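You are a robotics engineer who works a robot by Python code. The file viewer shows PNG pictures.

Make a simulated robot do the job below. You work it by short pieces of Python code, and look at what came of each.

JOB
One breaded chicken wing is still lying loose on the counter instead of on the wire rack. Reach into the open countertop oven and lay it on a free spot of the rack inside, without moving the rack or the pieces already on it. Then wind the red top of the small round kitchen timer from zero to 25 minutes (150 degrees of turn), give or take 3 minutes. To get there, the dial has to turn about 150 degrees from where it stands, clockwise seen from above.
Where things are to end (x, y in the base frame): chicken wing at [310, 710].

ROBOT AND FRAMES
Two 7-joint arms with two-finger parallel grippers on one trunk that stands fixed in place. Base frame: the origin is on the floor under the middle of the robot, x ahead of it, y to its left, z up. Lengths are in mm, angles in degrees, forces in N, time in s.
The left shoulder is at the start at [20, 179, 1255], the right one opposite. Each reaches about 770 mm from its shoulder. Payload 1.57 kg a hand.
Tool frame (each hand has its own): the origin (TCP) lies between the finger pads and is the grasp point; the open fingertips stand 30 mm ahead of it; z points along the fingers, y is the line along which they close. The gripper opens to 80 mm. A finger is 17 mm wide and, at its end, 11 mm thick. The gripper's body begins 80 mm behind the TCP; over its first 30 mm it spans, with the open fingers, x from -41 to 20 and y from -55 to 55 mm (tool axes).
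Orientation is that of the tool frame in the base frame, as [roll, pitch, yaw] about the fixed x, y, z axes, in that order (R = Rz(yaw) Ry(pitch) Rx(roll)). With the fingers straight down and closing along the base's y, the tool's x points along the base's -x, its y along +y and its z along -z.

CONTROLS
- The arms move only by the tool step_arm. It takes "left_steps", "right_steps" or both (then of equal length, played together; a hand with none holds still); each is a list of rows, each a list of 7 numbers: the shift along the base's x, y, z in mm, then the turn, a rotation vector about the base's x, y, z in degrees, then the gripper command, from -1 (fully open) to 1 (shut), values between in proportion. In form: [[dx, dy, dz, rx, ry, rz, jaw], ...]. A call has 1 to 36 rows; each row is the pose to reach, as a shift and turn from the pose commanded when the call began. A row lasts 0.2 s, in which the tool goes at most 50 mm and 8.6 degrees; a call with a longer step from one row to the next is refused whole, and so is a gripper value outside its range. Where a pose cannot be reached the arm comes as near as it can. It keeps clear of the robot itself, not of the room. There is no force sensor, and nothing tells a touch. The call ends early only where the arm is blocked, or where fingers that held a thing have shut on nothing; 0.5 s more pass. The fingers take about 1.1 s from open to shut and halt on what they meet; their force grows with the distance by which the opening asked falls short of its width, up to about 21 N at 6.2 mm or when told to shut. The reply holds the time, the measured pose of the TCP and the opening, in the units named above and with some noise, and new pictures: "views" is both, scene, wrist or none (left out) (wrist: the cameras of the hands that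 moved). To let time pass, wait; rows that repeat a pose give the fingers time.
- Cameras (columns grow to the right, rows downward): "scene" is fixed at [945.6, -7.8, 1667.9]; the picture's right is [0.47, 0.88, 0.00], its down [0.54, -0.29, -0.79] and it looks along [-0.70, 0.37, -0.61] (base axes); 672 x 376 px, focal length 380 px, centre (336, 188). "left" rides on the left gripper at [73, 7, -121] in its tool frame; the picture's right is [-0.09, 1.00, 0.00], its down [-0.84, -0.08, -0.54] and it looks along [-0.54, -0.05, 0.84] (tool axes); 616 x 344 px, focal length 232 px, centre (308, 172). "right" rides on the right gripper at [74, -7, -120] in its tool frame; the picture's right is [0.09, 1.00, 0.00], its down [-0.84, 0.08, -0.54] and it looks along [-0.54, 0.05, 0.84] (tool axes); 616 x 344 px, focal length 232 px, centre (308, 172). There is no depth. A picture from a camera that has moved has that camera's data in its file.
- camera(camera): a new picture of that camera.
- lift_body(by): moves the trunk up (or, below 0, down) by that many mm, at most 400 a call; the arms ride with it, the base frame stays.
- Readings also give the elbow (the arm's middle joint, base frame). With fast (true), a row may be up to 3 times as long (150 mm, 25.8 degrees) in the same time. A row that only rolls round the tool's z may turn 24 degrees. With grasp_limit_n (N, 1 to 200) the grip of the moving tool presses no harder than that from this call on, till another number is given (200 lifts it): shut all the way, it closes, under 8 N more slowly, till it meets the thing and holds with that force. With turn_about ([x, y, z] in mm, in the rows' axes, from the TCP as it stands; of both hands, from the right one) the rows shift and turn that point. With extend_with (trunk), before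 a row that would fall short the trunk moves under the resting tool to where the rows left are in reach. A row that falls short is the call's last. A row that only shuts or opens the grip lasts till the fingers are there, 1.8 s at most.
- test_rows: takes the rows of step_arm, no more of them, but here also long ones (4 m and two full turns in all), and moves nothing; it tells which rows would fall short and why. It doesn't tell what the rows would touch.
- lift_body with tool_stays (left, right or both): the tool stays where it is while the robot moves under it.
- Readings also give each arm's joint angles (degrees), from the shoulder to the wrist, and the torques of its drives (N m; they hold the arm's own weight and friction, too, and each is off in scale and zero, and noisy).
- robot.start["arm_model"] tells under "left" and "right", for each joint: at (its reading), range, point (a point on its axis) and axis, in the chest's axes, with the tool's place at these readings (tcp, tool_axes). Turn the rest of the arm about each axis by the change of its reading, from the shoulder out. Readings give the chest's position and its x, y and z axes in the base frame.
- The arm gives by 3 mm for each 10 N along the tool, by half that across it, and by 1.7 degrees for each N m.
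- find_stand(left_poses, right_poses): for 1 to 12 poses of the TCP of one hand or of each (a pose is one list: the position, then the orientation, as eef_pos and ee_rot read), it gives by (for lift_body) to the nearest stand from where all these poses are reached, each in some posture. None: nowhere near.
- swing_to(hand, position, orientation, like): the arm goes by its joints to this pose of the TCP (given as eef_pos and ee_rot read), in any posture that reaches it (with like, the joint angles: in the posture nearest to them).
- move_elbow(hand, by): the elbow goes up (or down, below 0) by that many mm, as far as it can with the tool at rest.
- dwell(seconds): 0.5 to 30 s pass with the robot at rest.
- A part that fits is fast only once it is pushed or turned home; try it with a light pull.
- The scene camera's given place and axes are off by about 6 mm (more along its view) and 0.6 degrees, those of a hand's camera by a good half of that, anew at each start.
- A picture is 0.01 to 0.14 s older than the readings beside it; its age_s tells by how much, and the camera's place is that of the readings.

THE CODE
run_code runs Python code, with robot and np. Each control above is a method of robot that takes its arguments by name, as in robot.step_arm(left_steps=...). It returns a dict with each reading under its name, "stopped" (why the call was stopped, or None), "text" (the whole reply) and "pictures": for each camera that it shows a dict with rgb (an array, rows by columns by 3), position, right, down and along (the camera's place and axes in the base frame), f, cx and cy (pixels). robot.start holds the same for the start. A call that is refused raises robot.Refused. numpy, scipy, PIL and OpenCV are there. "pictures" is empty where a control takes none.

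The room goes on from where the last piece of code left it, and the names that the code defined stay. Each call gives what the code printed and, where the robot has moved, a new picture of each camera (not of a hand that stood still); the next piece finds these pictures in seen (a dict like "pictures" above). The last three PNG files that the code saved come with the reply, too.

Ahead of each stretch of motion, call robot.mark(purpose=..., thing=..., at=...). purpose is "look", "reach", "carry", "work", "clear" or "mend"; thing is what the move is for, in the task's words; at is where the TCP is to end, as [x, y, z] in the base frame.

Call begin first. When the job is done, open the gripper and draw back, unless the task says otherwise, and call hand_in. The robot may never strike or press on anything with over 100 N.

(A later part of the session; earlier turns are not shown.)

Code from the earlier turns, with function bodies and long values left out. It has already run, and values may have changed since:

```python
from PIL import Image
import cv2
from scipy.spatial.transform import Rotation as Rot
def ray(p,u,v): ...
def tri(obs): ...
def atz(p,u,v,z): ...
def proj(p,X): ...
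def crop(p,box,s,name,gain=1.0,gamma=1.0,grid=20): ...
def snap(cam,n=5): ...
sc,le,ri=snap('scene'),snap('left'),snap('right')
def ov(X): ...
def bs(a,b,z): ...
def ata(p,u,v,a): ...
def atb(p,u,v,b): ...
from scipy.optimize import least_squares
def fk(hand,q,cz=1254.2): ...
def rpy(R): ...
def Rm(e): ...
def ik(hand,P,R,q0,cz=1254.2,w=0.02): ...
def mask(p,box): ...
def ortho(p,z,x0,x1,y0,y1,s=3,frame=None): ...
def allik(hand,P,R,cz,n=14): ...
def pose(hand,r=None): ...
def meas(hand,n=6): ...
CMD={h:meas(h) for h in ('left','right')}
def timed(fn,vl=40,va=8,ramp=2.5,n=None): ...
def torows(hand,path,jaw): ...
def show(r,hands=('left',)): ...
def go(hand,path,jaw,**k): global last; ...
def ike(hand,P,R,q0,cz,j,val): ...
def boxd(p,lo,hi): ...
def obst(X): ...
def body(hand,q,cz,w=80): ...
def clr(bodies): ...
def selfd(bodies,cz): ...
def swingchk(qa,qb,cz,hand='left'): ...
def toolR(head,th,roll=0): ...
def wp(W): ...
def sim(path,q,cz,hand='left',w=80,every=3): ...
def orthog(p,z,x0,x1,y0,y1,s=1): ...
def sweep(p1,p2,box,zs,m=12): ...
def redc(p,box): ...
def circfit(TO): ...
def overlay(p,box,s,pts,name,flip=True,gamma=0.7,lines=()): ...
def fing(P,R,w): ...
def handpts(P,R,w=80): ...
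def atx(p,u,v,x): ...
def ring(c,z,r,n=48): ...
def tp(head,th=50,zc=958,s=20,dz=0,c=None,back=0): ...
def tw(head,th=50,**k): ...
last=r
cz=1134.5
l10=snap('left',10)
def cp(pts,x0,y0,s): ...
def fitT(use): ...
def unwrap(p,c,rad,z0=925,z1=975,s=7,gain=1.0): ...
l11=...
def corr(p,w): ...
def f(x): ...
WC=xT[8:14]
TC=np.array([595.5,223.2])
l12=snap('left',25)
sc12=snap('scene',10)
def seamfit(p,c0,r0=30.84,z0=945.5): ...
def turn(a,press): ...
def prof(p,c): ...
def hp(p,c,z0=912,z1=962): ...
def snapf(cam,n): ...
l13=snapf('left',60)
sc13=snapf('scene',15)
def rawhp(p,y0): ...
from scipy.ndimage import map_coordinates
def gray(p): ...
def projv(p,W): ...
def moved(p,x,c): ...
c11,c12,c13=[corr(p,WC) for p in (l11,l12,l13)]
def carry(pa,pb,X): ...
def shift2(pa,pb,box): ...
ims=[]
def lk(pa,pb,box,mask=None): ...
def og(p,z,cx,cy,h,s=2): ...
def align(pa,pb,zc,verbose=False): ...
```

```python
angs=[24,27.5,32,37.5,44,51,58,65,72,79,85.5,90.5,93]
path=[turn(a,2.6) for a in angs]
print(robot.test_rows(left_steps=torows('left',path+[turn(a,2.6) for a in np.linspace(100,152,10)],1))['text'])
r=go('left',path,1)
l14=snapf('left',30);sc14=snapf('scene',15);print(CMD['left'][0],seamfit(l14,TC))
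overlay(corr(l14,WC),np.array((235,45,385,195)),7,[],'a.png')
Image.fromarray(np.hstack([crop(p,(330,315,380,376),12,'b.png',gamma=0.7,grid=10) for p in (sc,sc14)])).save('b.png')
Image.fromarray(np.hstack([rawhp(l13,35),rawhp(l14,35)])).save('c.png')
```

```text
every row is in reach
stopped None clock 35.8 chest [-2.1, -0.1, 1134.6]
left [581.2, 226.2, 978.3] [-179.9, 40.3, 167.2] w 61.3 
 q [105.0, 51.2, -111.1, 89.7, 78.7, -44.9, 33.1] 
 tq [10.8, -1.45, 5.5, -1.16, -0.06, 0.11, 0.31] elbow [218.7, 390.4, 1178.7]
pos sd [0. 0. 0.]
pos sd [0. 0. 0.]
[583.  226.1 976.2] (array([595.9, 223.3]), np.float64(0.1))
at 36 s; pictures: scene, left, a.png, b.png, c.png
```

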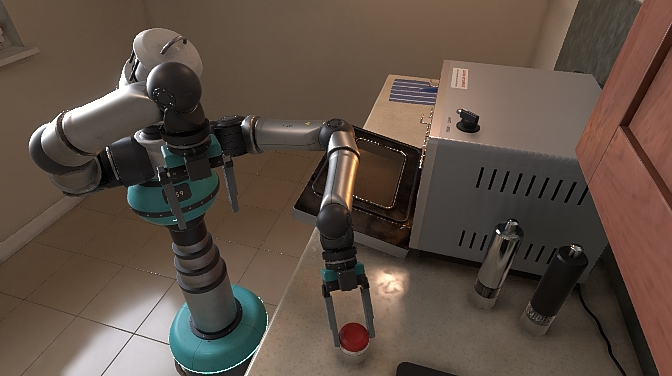

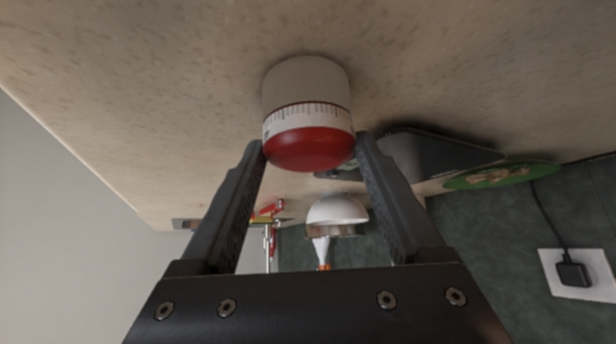

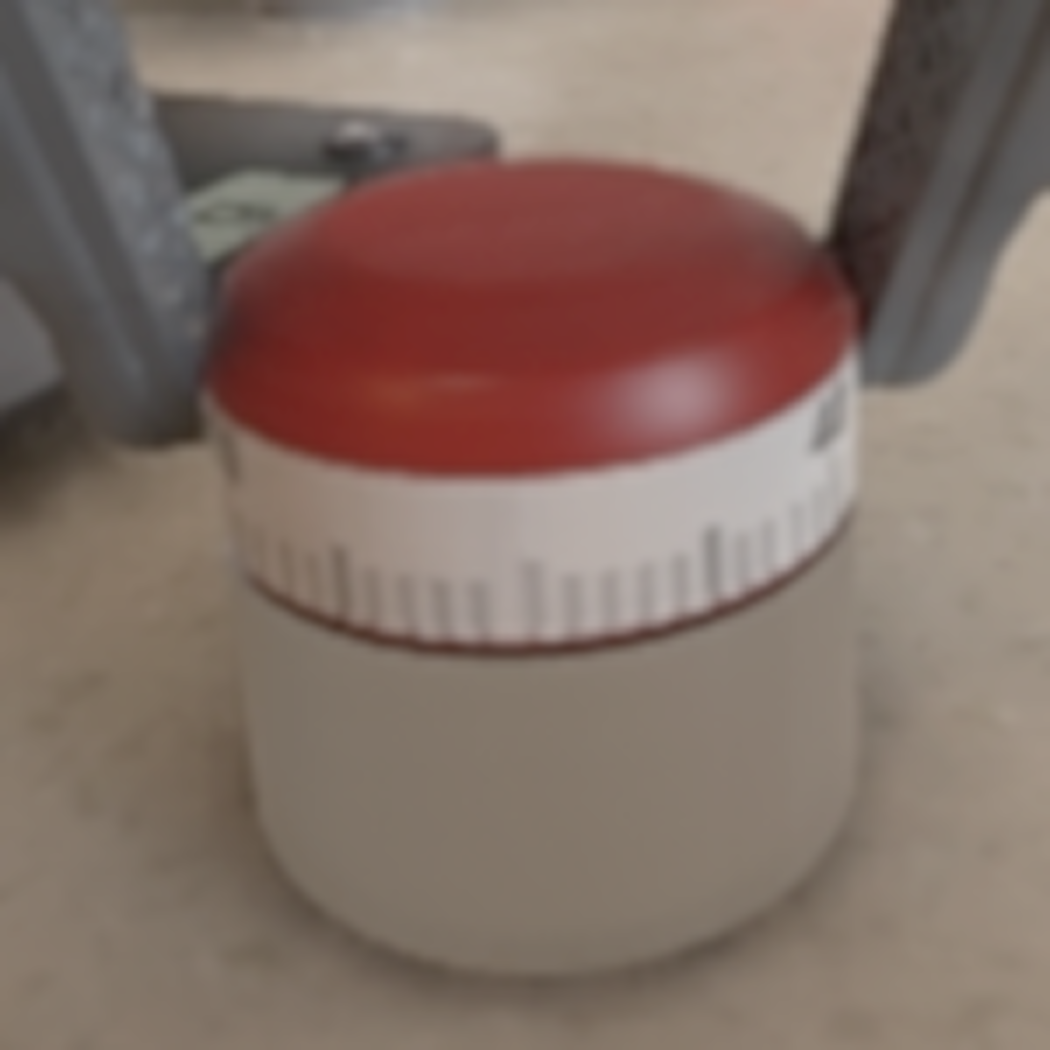

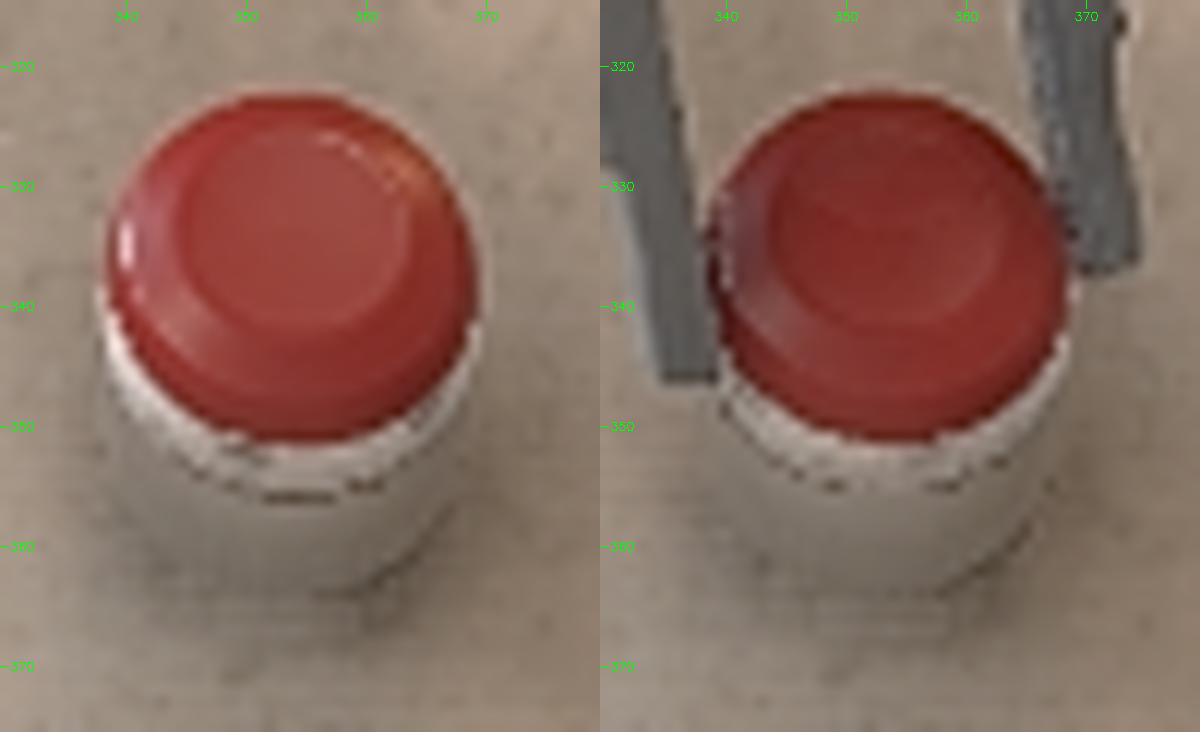

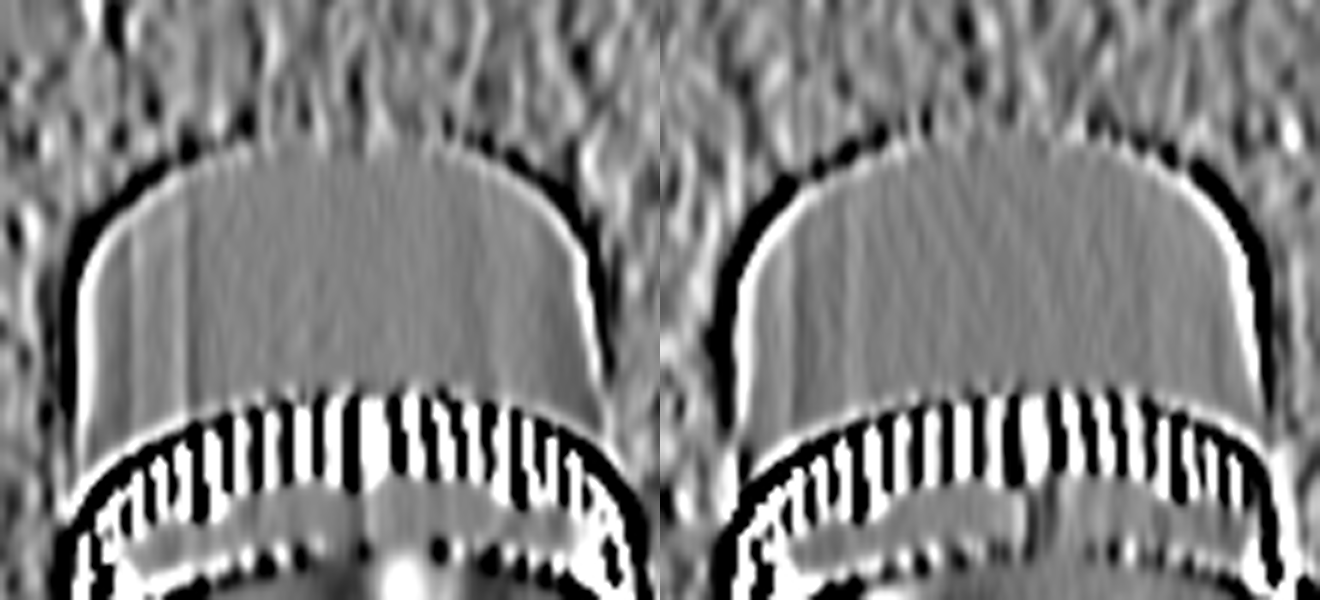

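```python
from scipy.ndimage import gaussian_filter1d as gf
def profile(p,z0,z1,span=70):
    c=seamfit(p,TC)[0];q=corr(p,WC);d=q['position'][:2]-c;a0=np.degrees(np.arctan2(d[1],d[0]))%360
    an=np.arange(round(a0)-span,round(a0)+span,.25);AN,ZZ=np.meshgrid(np.radians(an),np.arange(z0,z1,.4))
    u,v,_=projv(q,np.stack([c[0]+30.8*np.cos(AN),c[1]+30.8*np.sin(AN),ZZ],-1))
    g=p.get('f32',p['rgb']).astype(np.float32).mean(-1)
    return an,map_coordinates(g,[v,u],order=3).mean(0),a0
def plotprof(L,name):
    im=np.full((260*len(L),1450,3),255,np.uint8)
    for i,p in enumerate(L):
        an,b,a0=profile(p,919,941);_,t,_=profile(p,948,951)
        X=(an-a0+70)*10+20;y=260*i+130
        for a_ in range(0,360,15):
            x=int((a_-a0+70)*10+20);cv2.line(im,(x,y-120),(x,y+120),(220,220,220));cv2.putText(im,str(a_),(x,y-110),0,.45,(0,0,0))
        cv2.line(im,(0,y),(1450,y),(200,200,200))
        for Y,col in ((y-(b-b.mean())*6,(0,0,255)),(y-np.clip(gf(b,2,order=1)*4*60,-120,120),(255,0,0)),(y+90-(t-gf(t,20))*1.0,(0,160,0))):
            cv2.polylines(im,[np.c_[X,Y].astype(np.int32)],False,col,1,cv2.LINE_AA)
    Image.fromarray(im).save(name)
plotprof([l10,l11,l12,l13,l14],'a.png')
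```

```text
at 36 s; pictures: a.png
```

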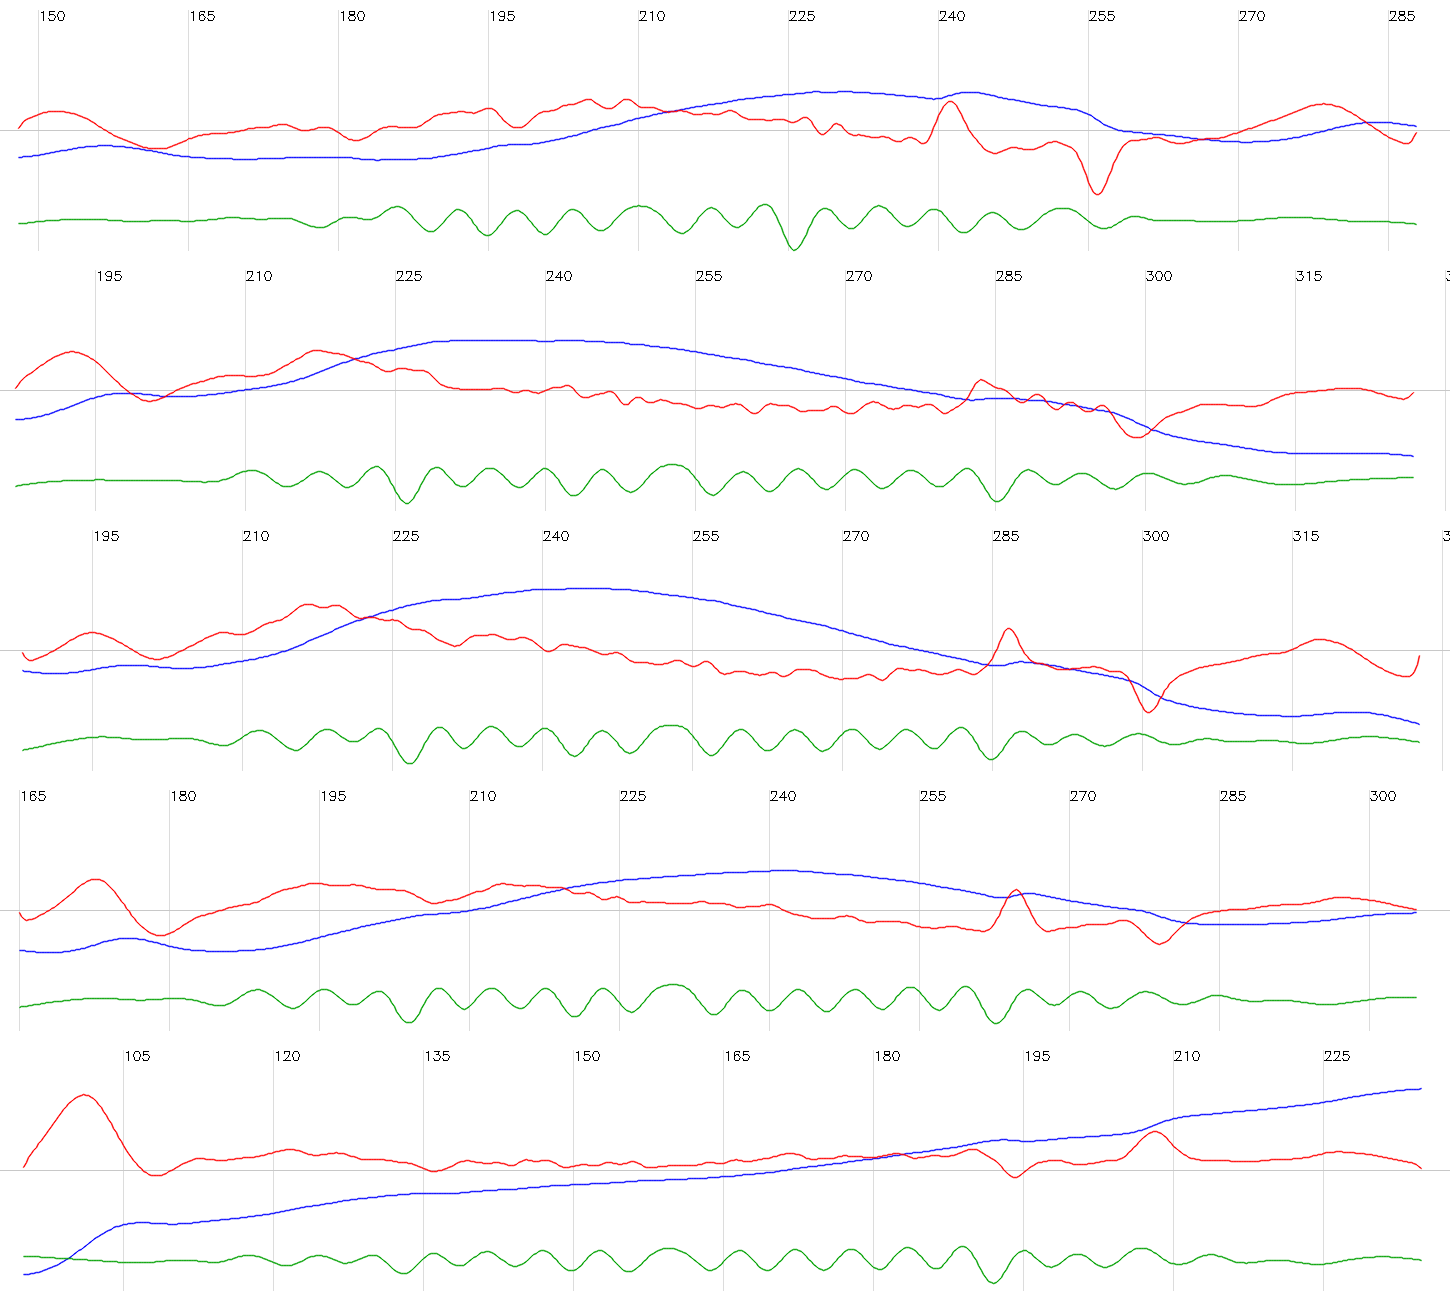

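```python
angs=[95.5,100.5,107,114,121,127.5,133,138,142,145.5,148,150,151]
path=[turn(a,2.6) for a in angs]
r=go('left',path,1)
l15=snapf('left',30);sc15=snapf('scene',15);r15=snapf('right',15);print(CMD['left'][0],seamfit(l15,TC))
overlay(corr(l15,WC),np.array((235,45,385,195)),7,[],'a.png')
Image.fromarray(np.hstack([crop(sc15,(330,316,380,376),12,'b.png',gamma=0.7,grid=10),crop(r15,(355,140,415,200),12,'b.png',gamma=0.7,grid=10)])).save('b.png')
Image.fromarray(np.vstack([unwrap(corr(p,WC),seamfit(p,TC)[0],30.8,z0=915,z1=965,gain=1.4) for p in (l12,l15)])).save('c.png')
```

```text
stopped None clock 38.6 chest [-2.0, -0.2, 1134.7]
left [591.0, 235.8, 978.5] [179.8, 40.1, 109.2] w 61.3 
 q [89.6, 32.2, -86.1, 26.9, 125.9, -82.1, -78.5] 
 tq [12.48, -0.76, 2.51, 0.41, 0.26, -0.22, 0.27] elbow [280.4, 309.9, 1135.5]
pos sd [0. 0. 0.]
pos sd [0. 0. 0.]
pos sd [0. 0. 0.]
[591.3 235.4 976.2] (array([597.2, 223. ]), np.float64(0.56))
at 39 s; pictures: scene, left, a.png, b.png, c.png
```

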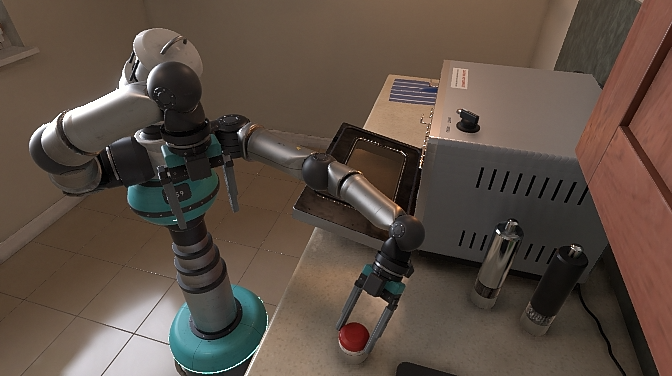

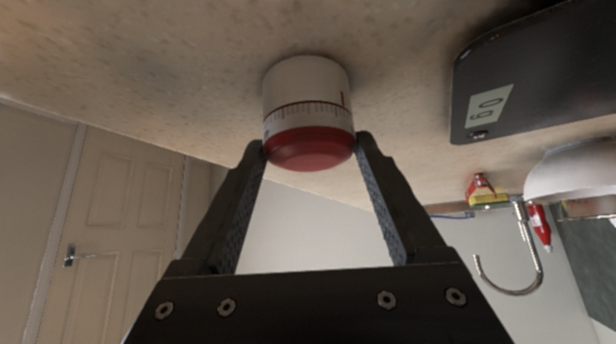

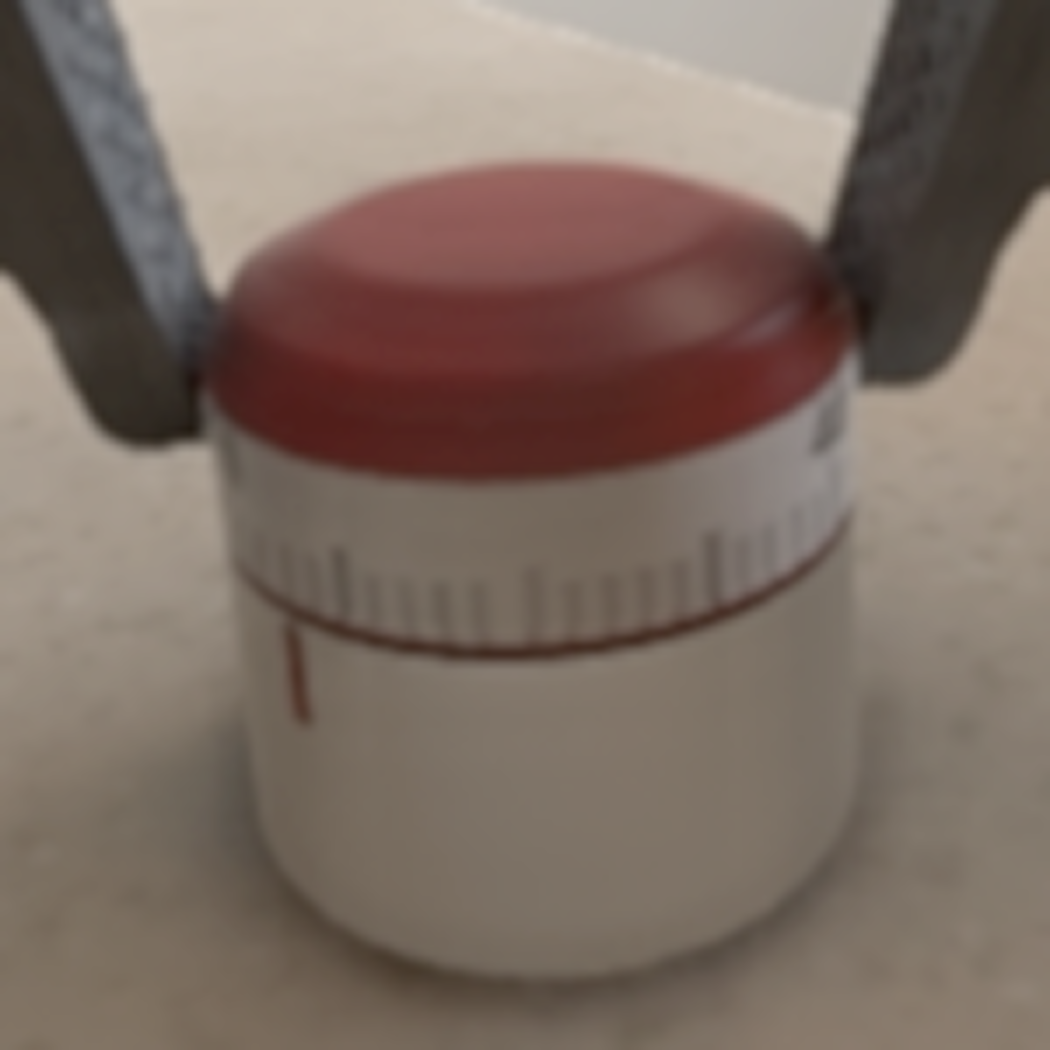

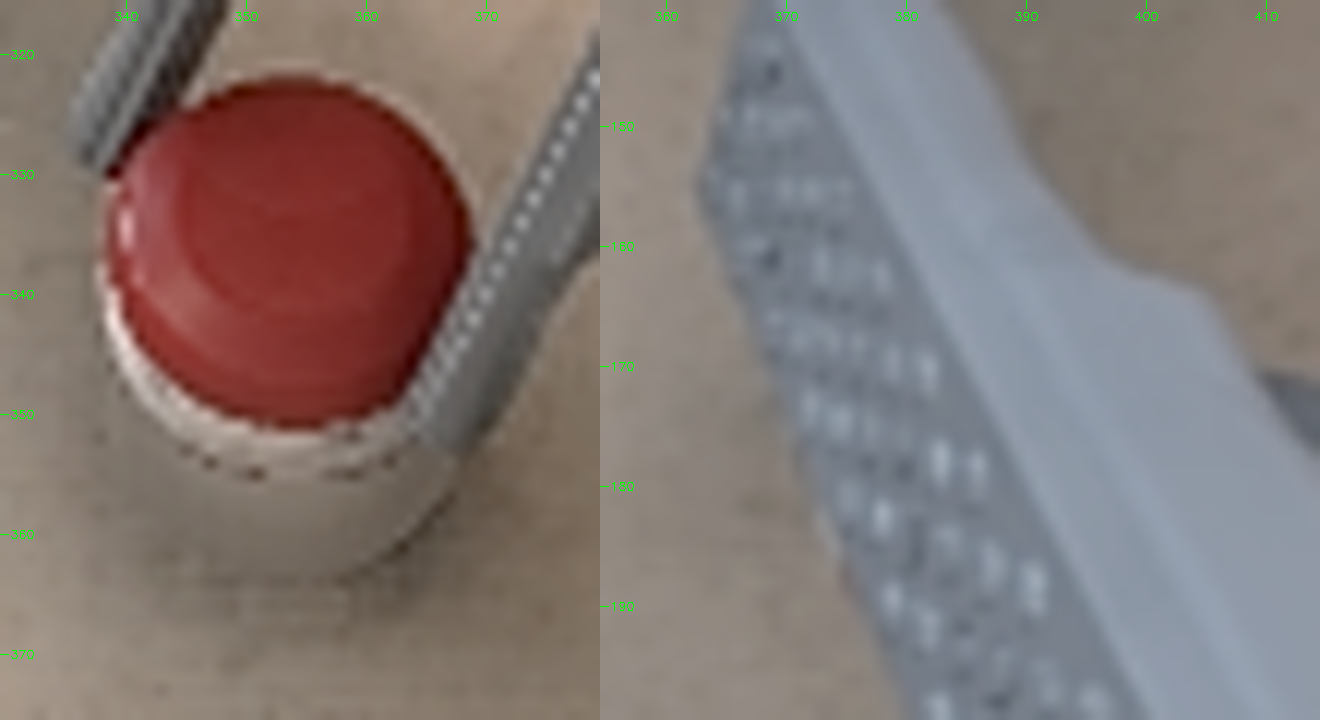

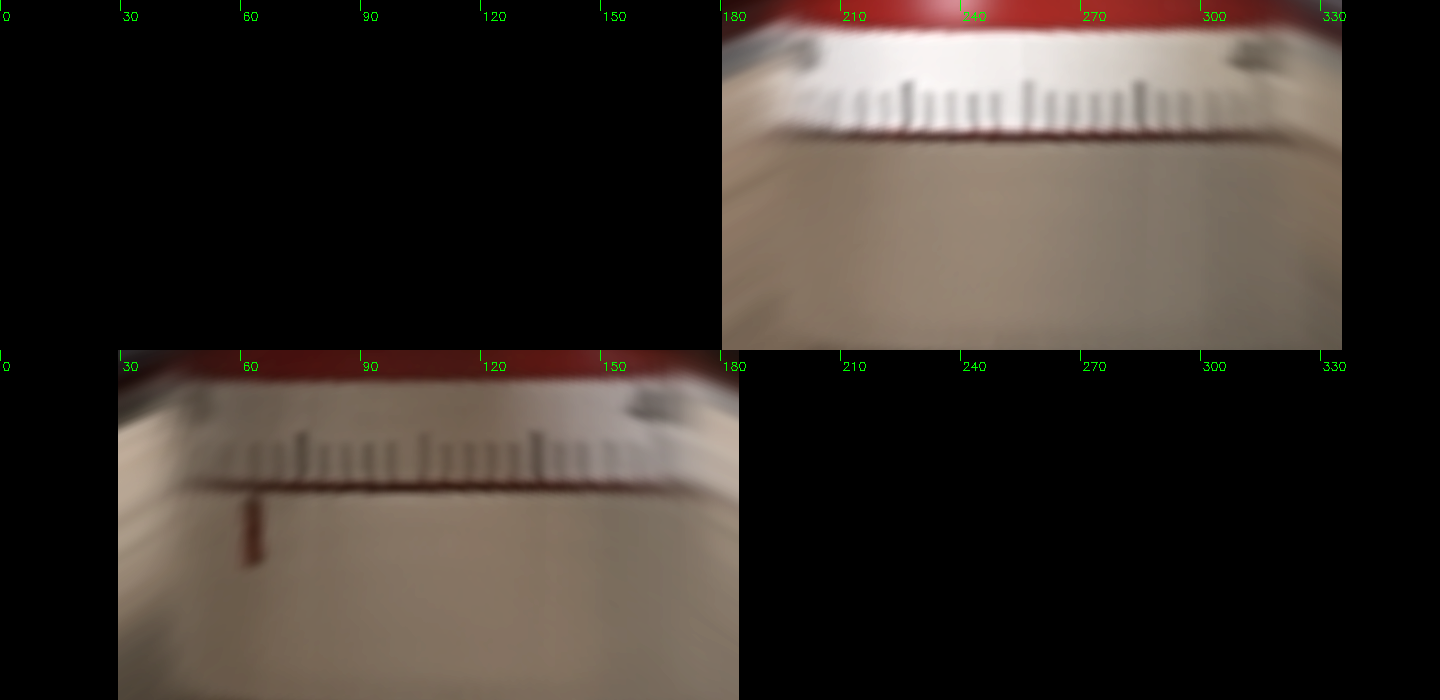

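```python
robot.mark(purpose='work',thing='red top of the kitchen timer',at=turn(145,2.6)[0].round().tolist())
seq=[(151,0.5,1),(151,0.5,-0.8),(148,0.5,-0.8),(142,0.5,-0.8),(135.5,0.5,-0.8),(132,0.5,-0.8),(132,0.5,1),
     (132.3,3.6,1),(134,3.6,1),(137,3.6,1),(140.5,3.6,1),(143.5,3.6,1),(145.2,3.6,1)]
path=[turn(a,p) for a,p,j in seq];jaw=[j for a,p,j in seq]
print(robot.test_rows(left_steps=torows('left',path,jaw))['text'])
r=go('left',path,jaw)
l16=snapf('left',20);print(CMD['left'][0],seamfit(l16,TC))
overlay(corr(l16,WC),np.array((235,45,385,195)),7,[],'a.png')
Image.fromarray(cv2.resize(np.vstack([unwrap(corr(p,WC),seamfit(p,TC)[0],30.8,z0=928,z1=965,gain=1.6)[:,80:800] for p in (l15,l16)]),None,fx=1.8,fy=1.8)).save('c.png')
```

```text
every row is in reach
stopped None clock 42.4 chest [0.1, -0.3, 1138.5]
left [588.9, 234.4, 978.0] [179.9, 40.3, 114.7] w 61.3 
 q [88.9, 39.2, -86.9, 41.7, 124.4, -73.5, -67.9] 
 tq [11.7, -0.1, 3.93, 0.56, 0.16, -0.11, 0.24] elbow [264.2, 342.2, 1135.7]
pos sd [0. 0. 0.]
[590.1 234.9 975.2] (array([597.1, 222.6]), np.float64(0.68))
at 42 s; pictures: scene, left, a.png, c.png
```

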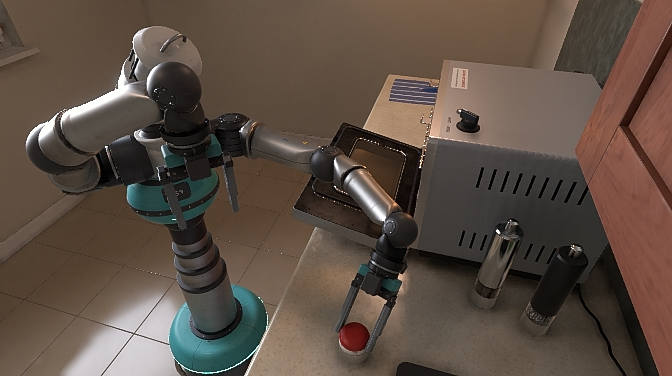

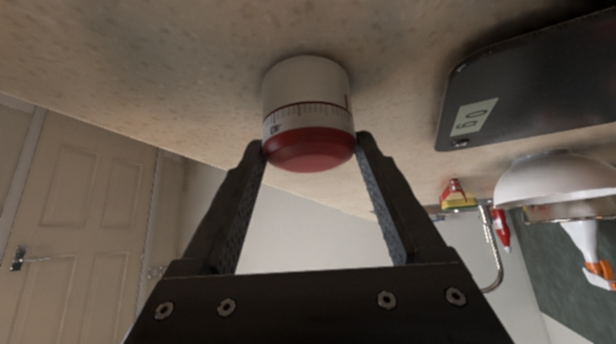

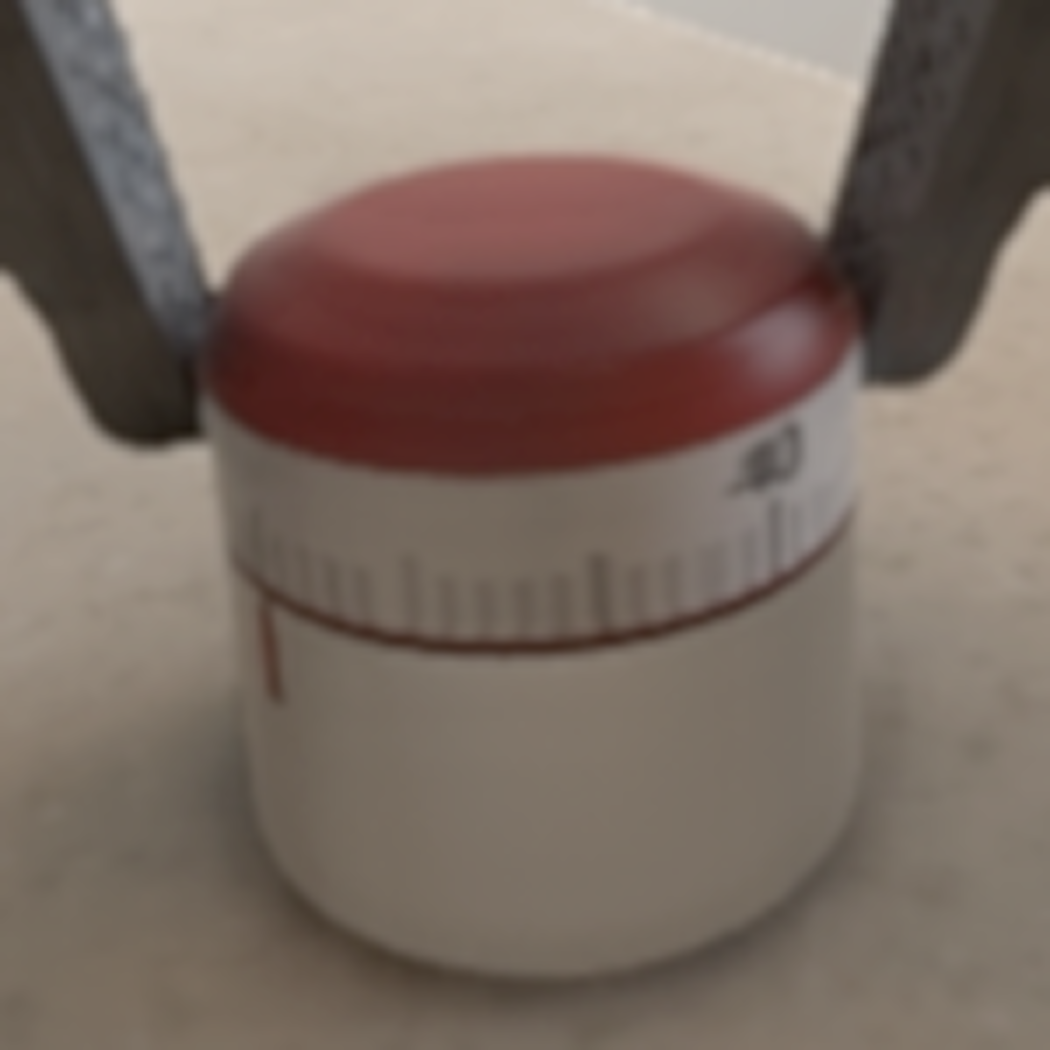

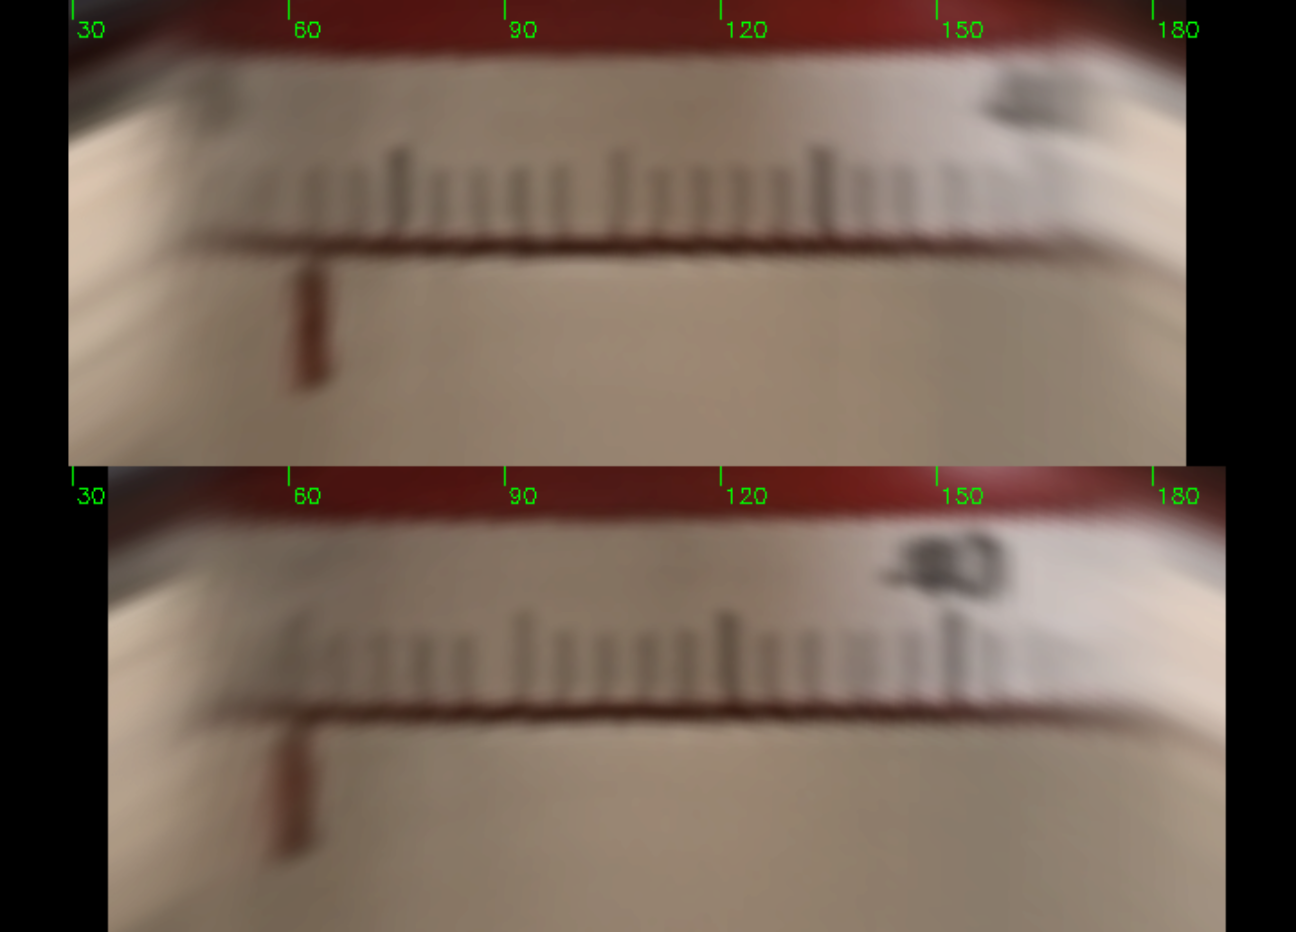

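```python
robot.mark(purpose='clear',thing='red top of the kitchen timer',at=[550,240,1085])
r=go('left',[turn(145.2,0.8)]*2,[1,-1])
l17=snapf('left',15)
path=timed(wp([[*CMD['left'][0],-65.2,50,0],[586,241,1030,-64,50,0],[550,240,1085,-58,50,0]]),vl=26,ramp=2.5)
sim(path,np.array(last['left_joint angles']),cz,every=0)
t=robot.test_rows(left_steps=torows('left',path,-1))['text'];print(t)
if t.startswith('every'): r=go('left',path,-1)
sc18=snapf('scene',8)
overlay(corr(l17,WC),np.array((235,45,385,195)),7,[],'a.png')
Image.fromarray(np.hstack([crop(p,(280,40,620,376),2,'b.png',gamma=0.8,grid=0) for p in (sc,sc18)])).save('b.png')
crop(l12,(450,180,616,344),6,'c.png',gamma=0.8)
```

```text
stopped None clock 43.3 chest [0.4, -0.2, 1138.5]
left [589.0, 234.0, 977.9] [-179.8, 39.9, 115.0] w 80.1 
 q [89.0, 38.8, -87.0, 41.2, 124.2, -74.0, -67.8] 
 tq [13.71, 1.06, 4.97, 0.3, 0.54, 0.26, 0.26] elbow [265.7, 339.7, 1135.6]
pos sd [0. 0. 0.]
err 0.0 {'counter': 54, 'top': 61, 'sideR': 60, 'sideL': 345, 'latch': 109, 'knob': 119, 'door': 54, 'timer': -2, 'cab': 125} 183
every row is in reach
stopped None clock 44.9 chest [-0.8, 0.4, 1134.5]
left [548.9, 239.4, 1084.7] [-179.7, 40.0, 122.2] w 80.1 
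 q [103.9, 51.4, -90.9, 64.7, 121.7, -74.0, -45.2] 
 tq [12.0, -1.87, 6.23, -0.76, 0.5, 0.26, 0.13] elbow [219.0, 388.6, 1183.8]
pos sd [0. 0. 0.]
at 45 s; pictures: scene, left, a.png, b.png, c.png
```

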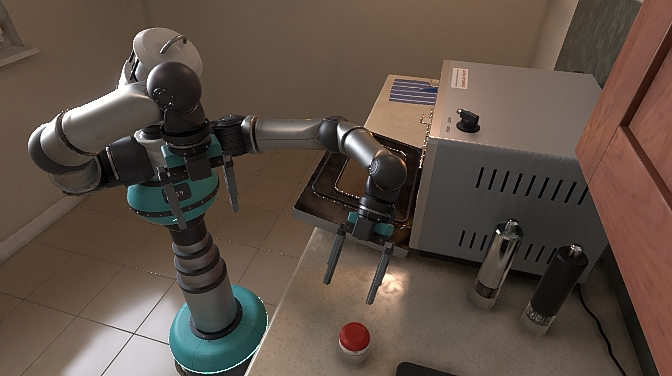

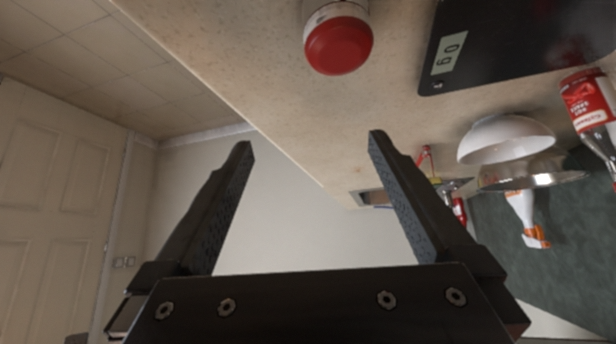

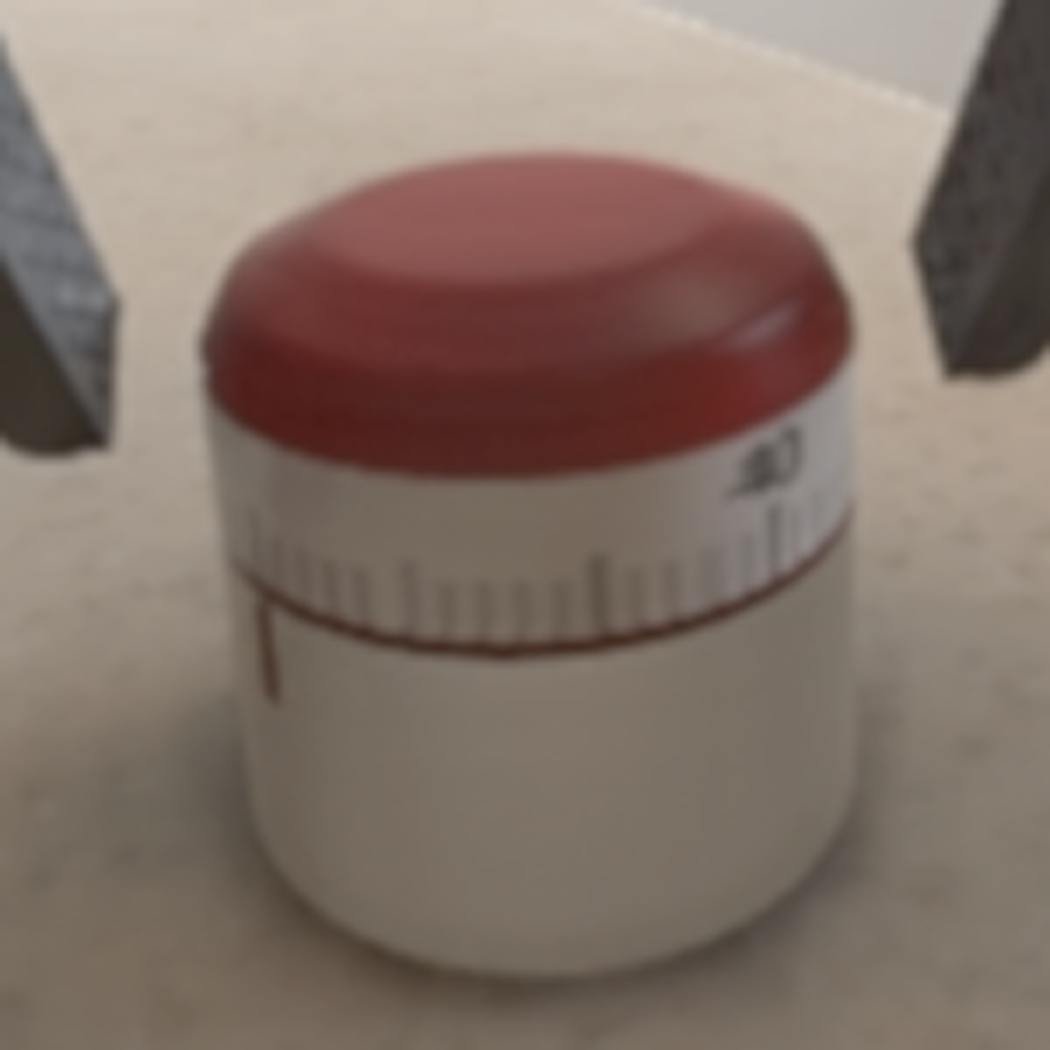

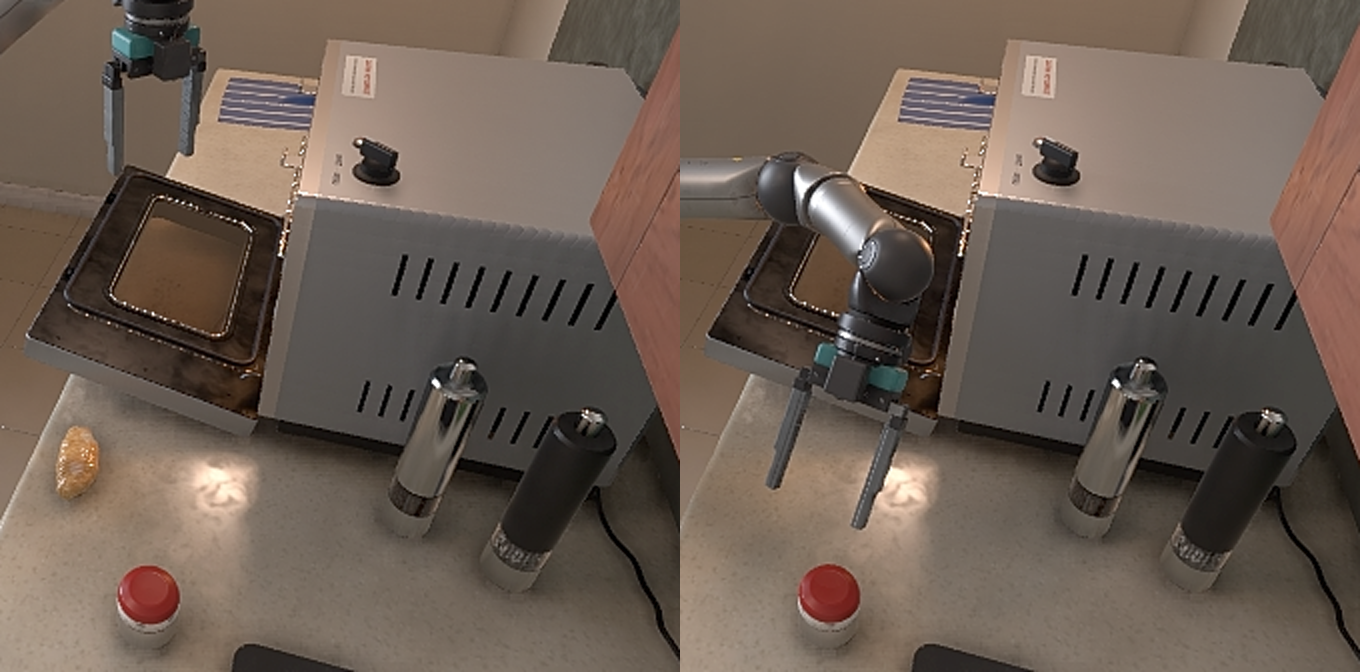

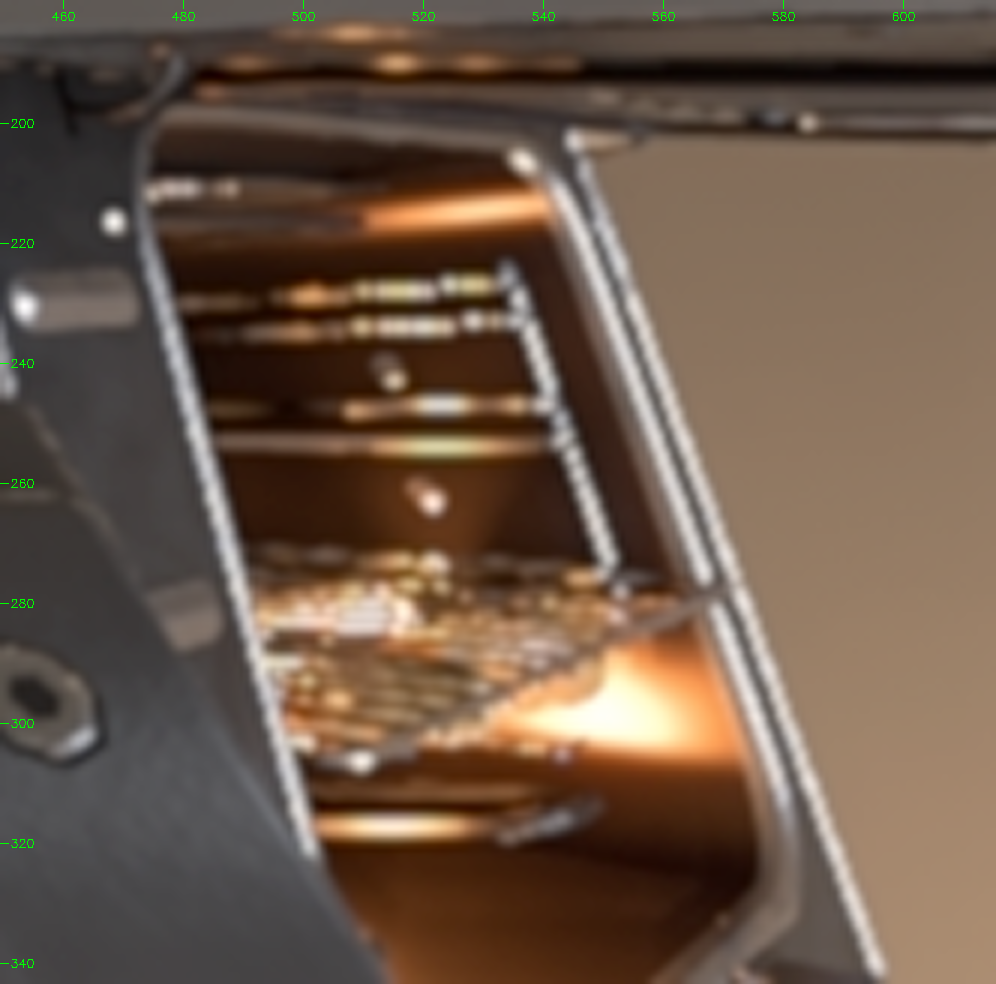

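Request:
hand_in()

```text
Handed in.
```

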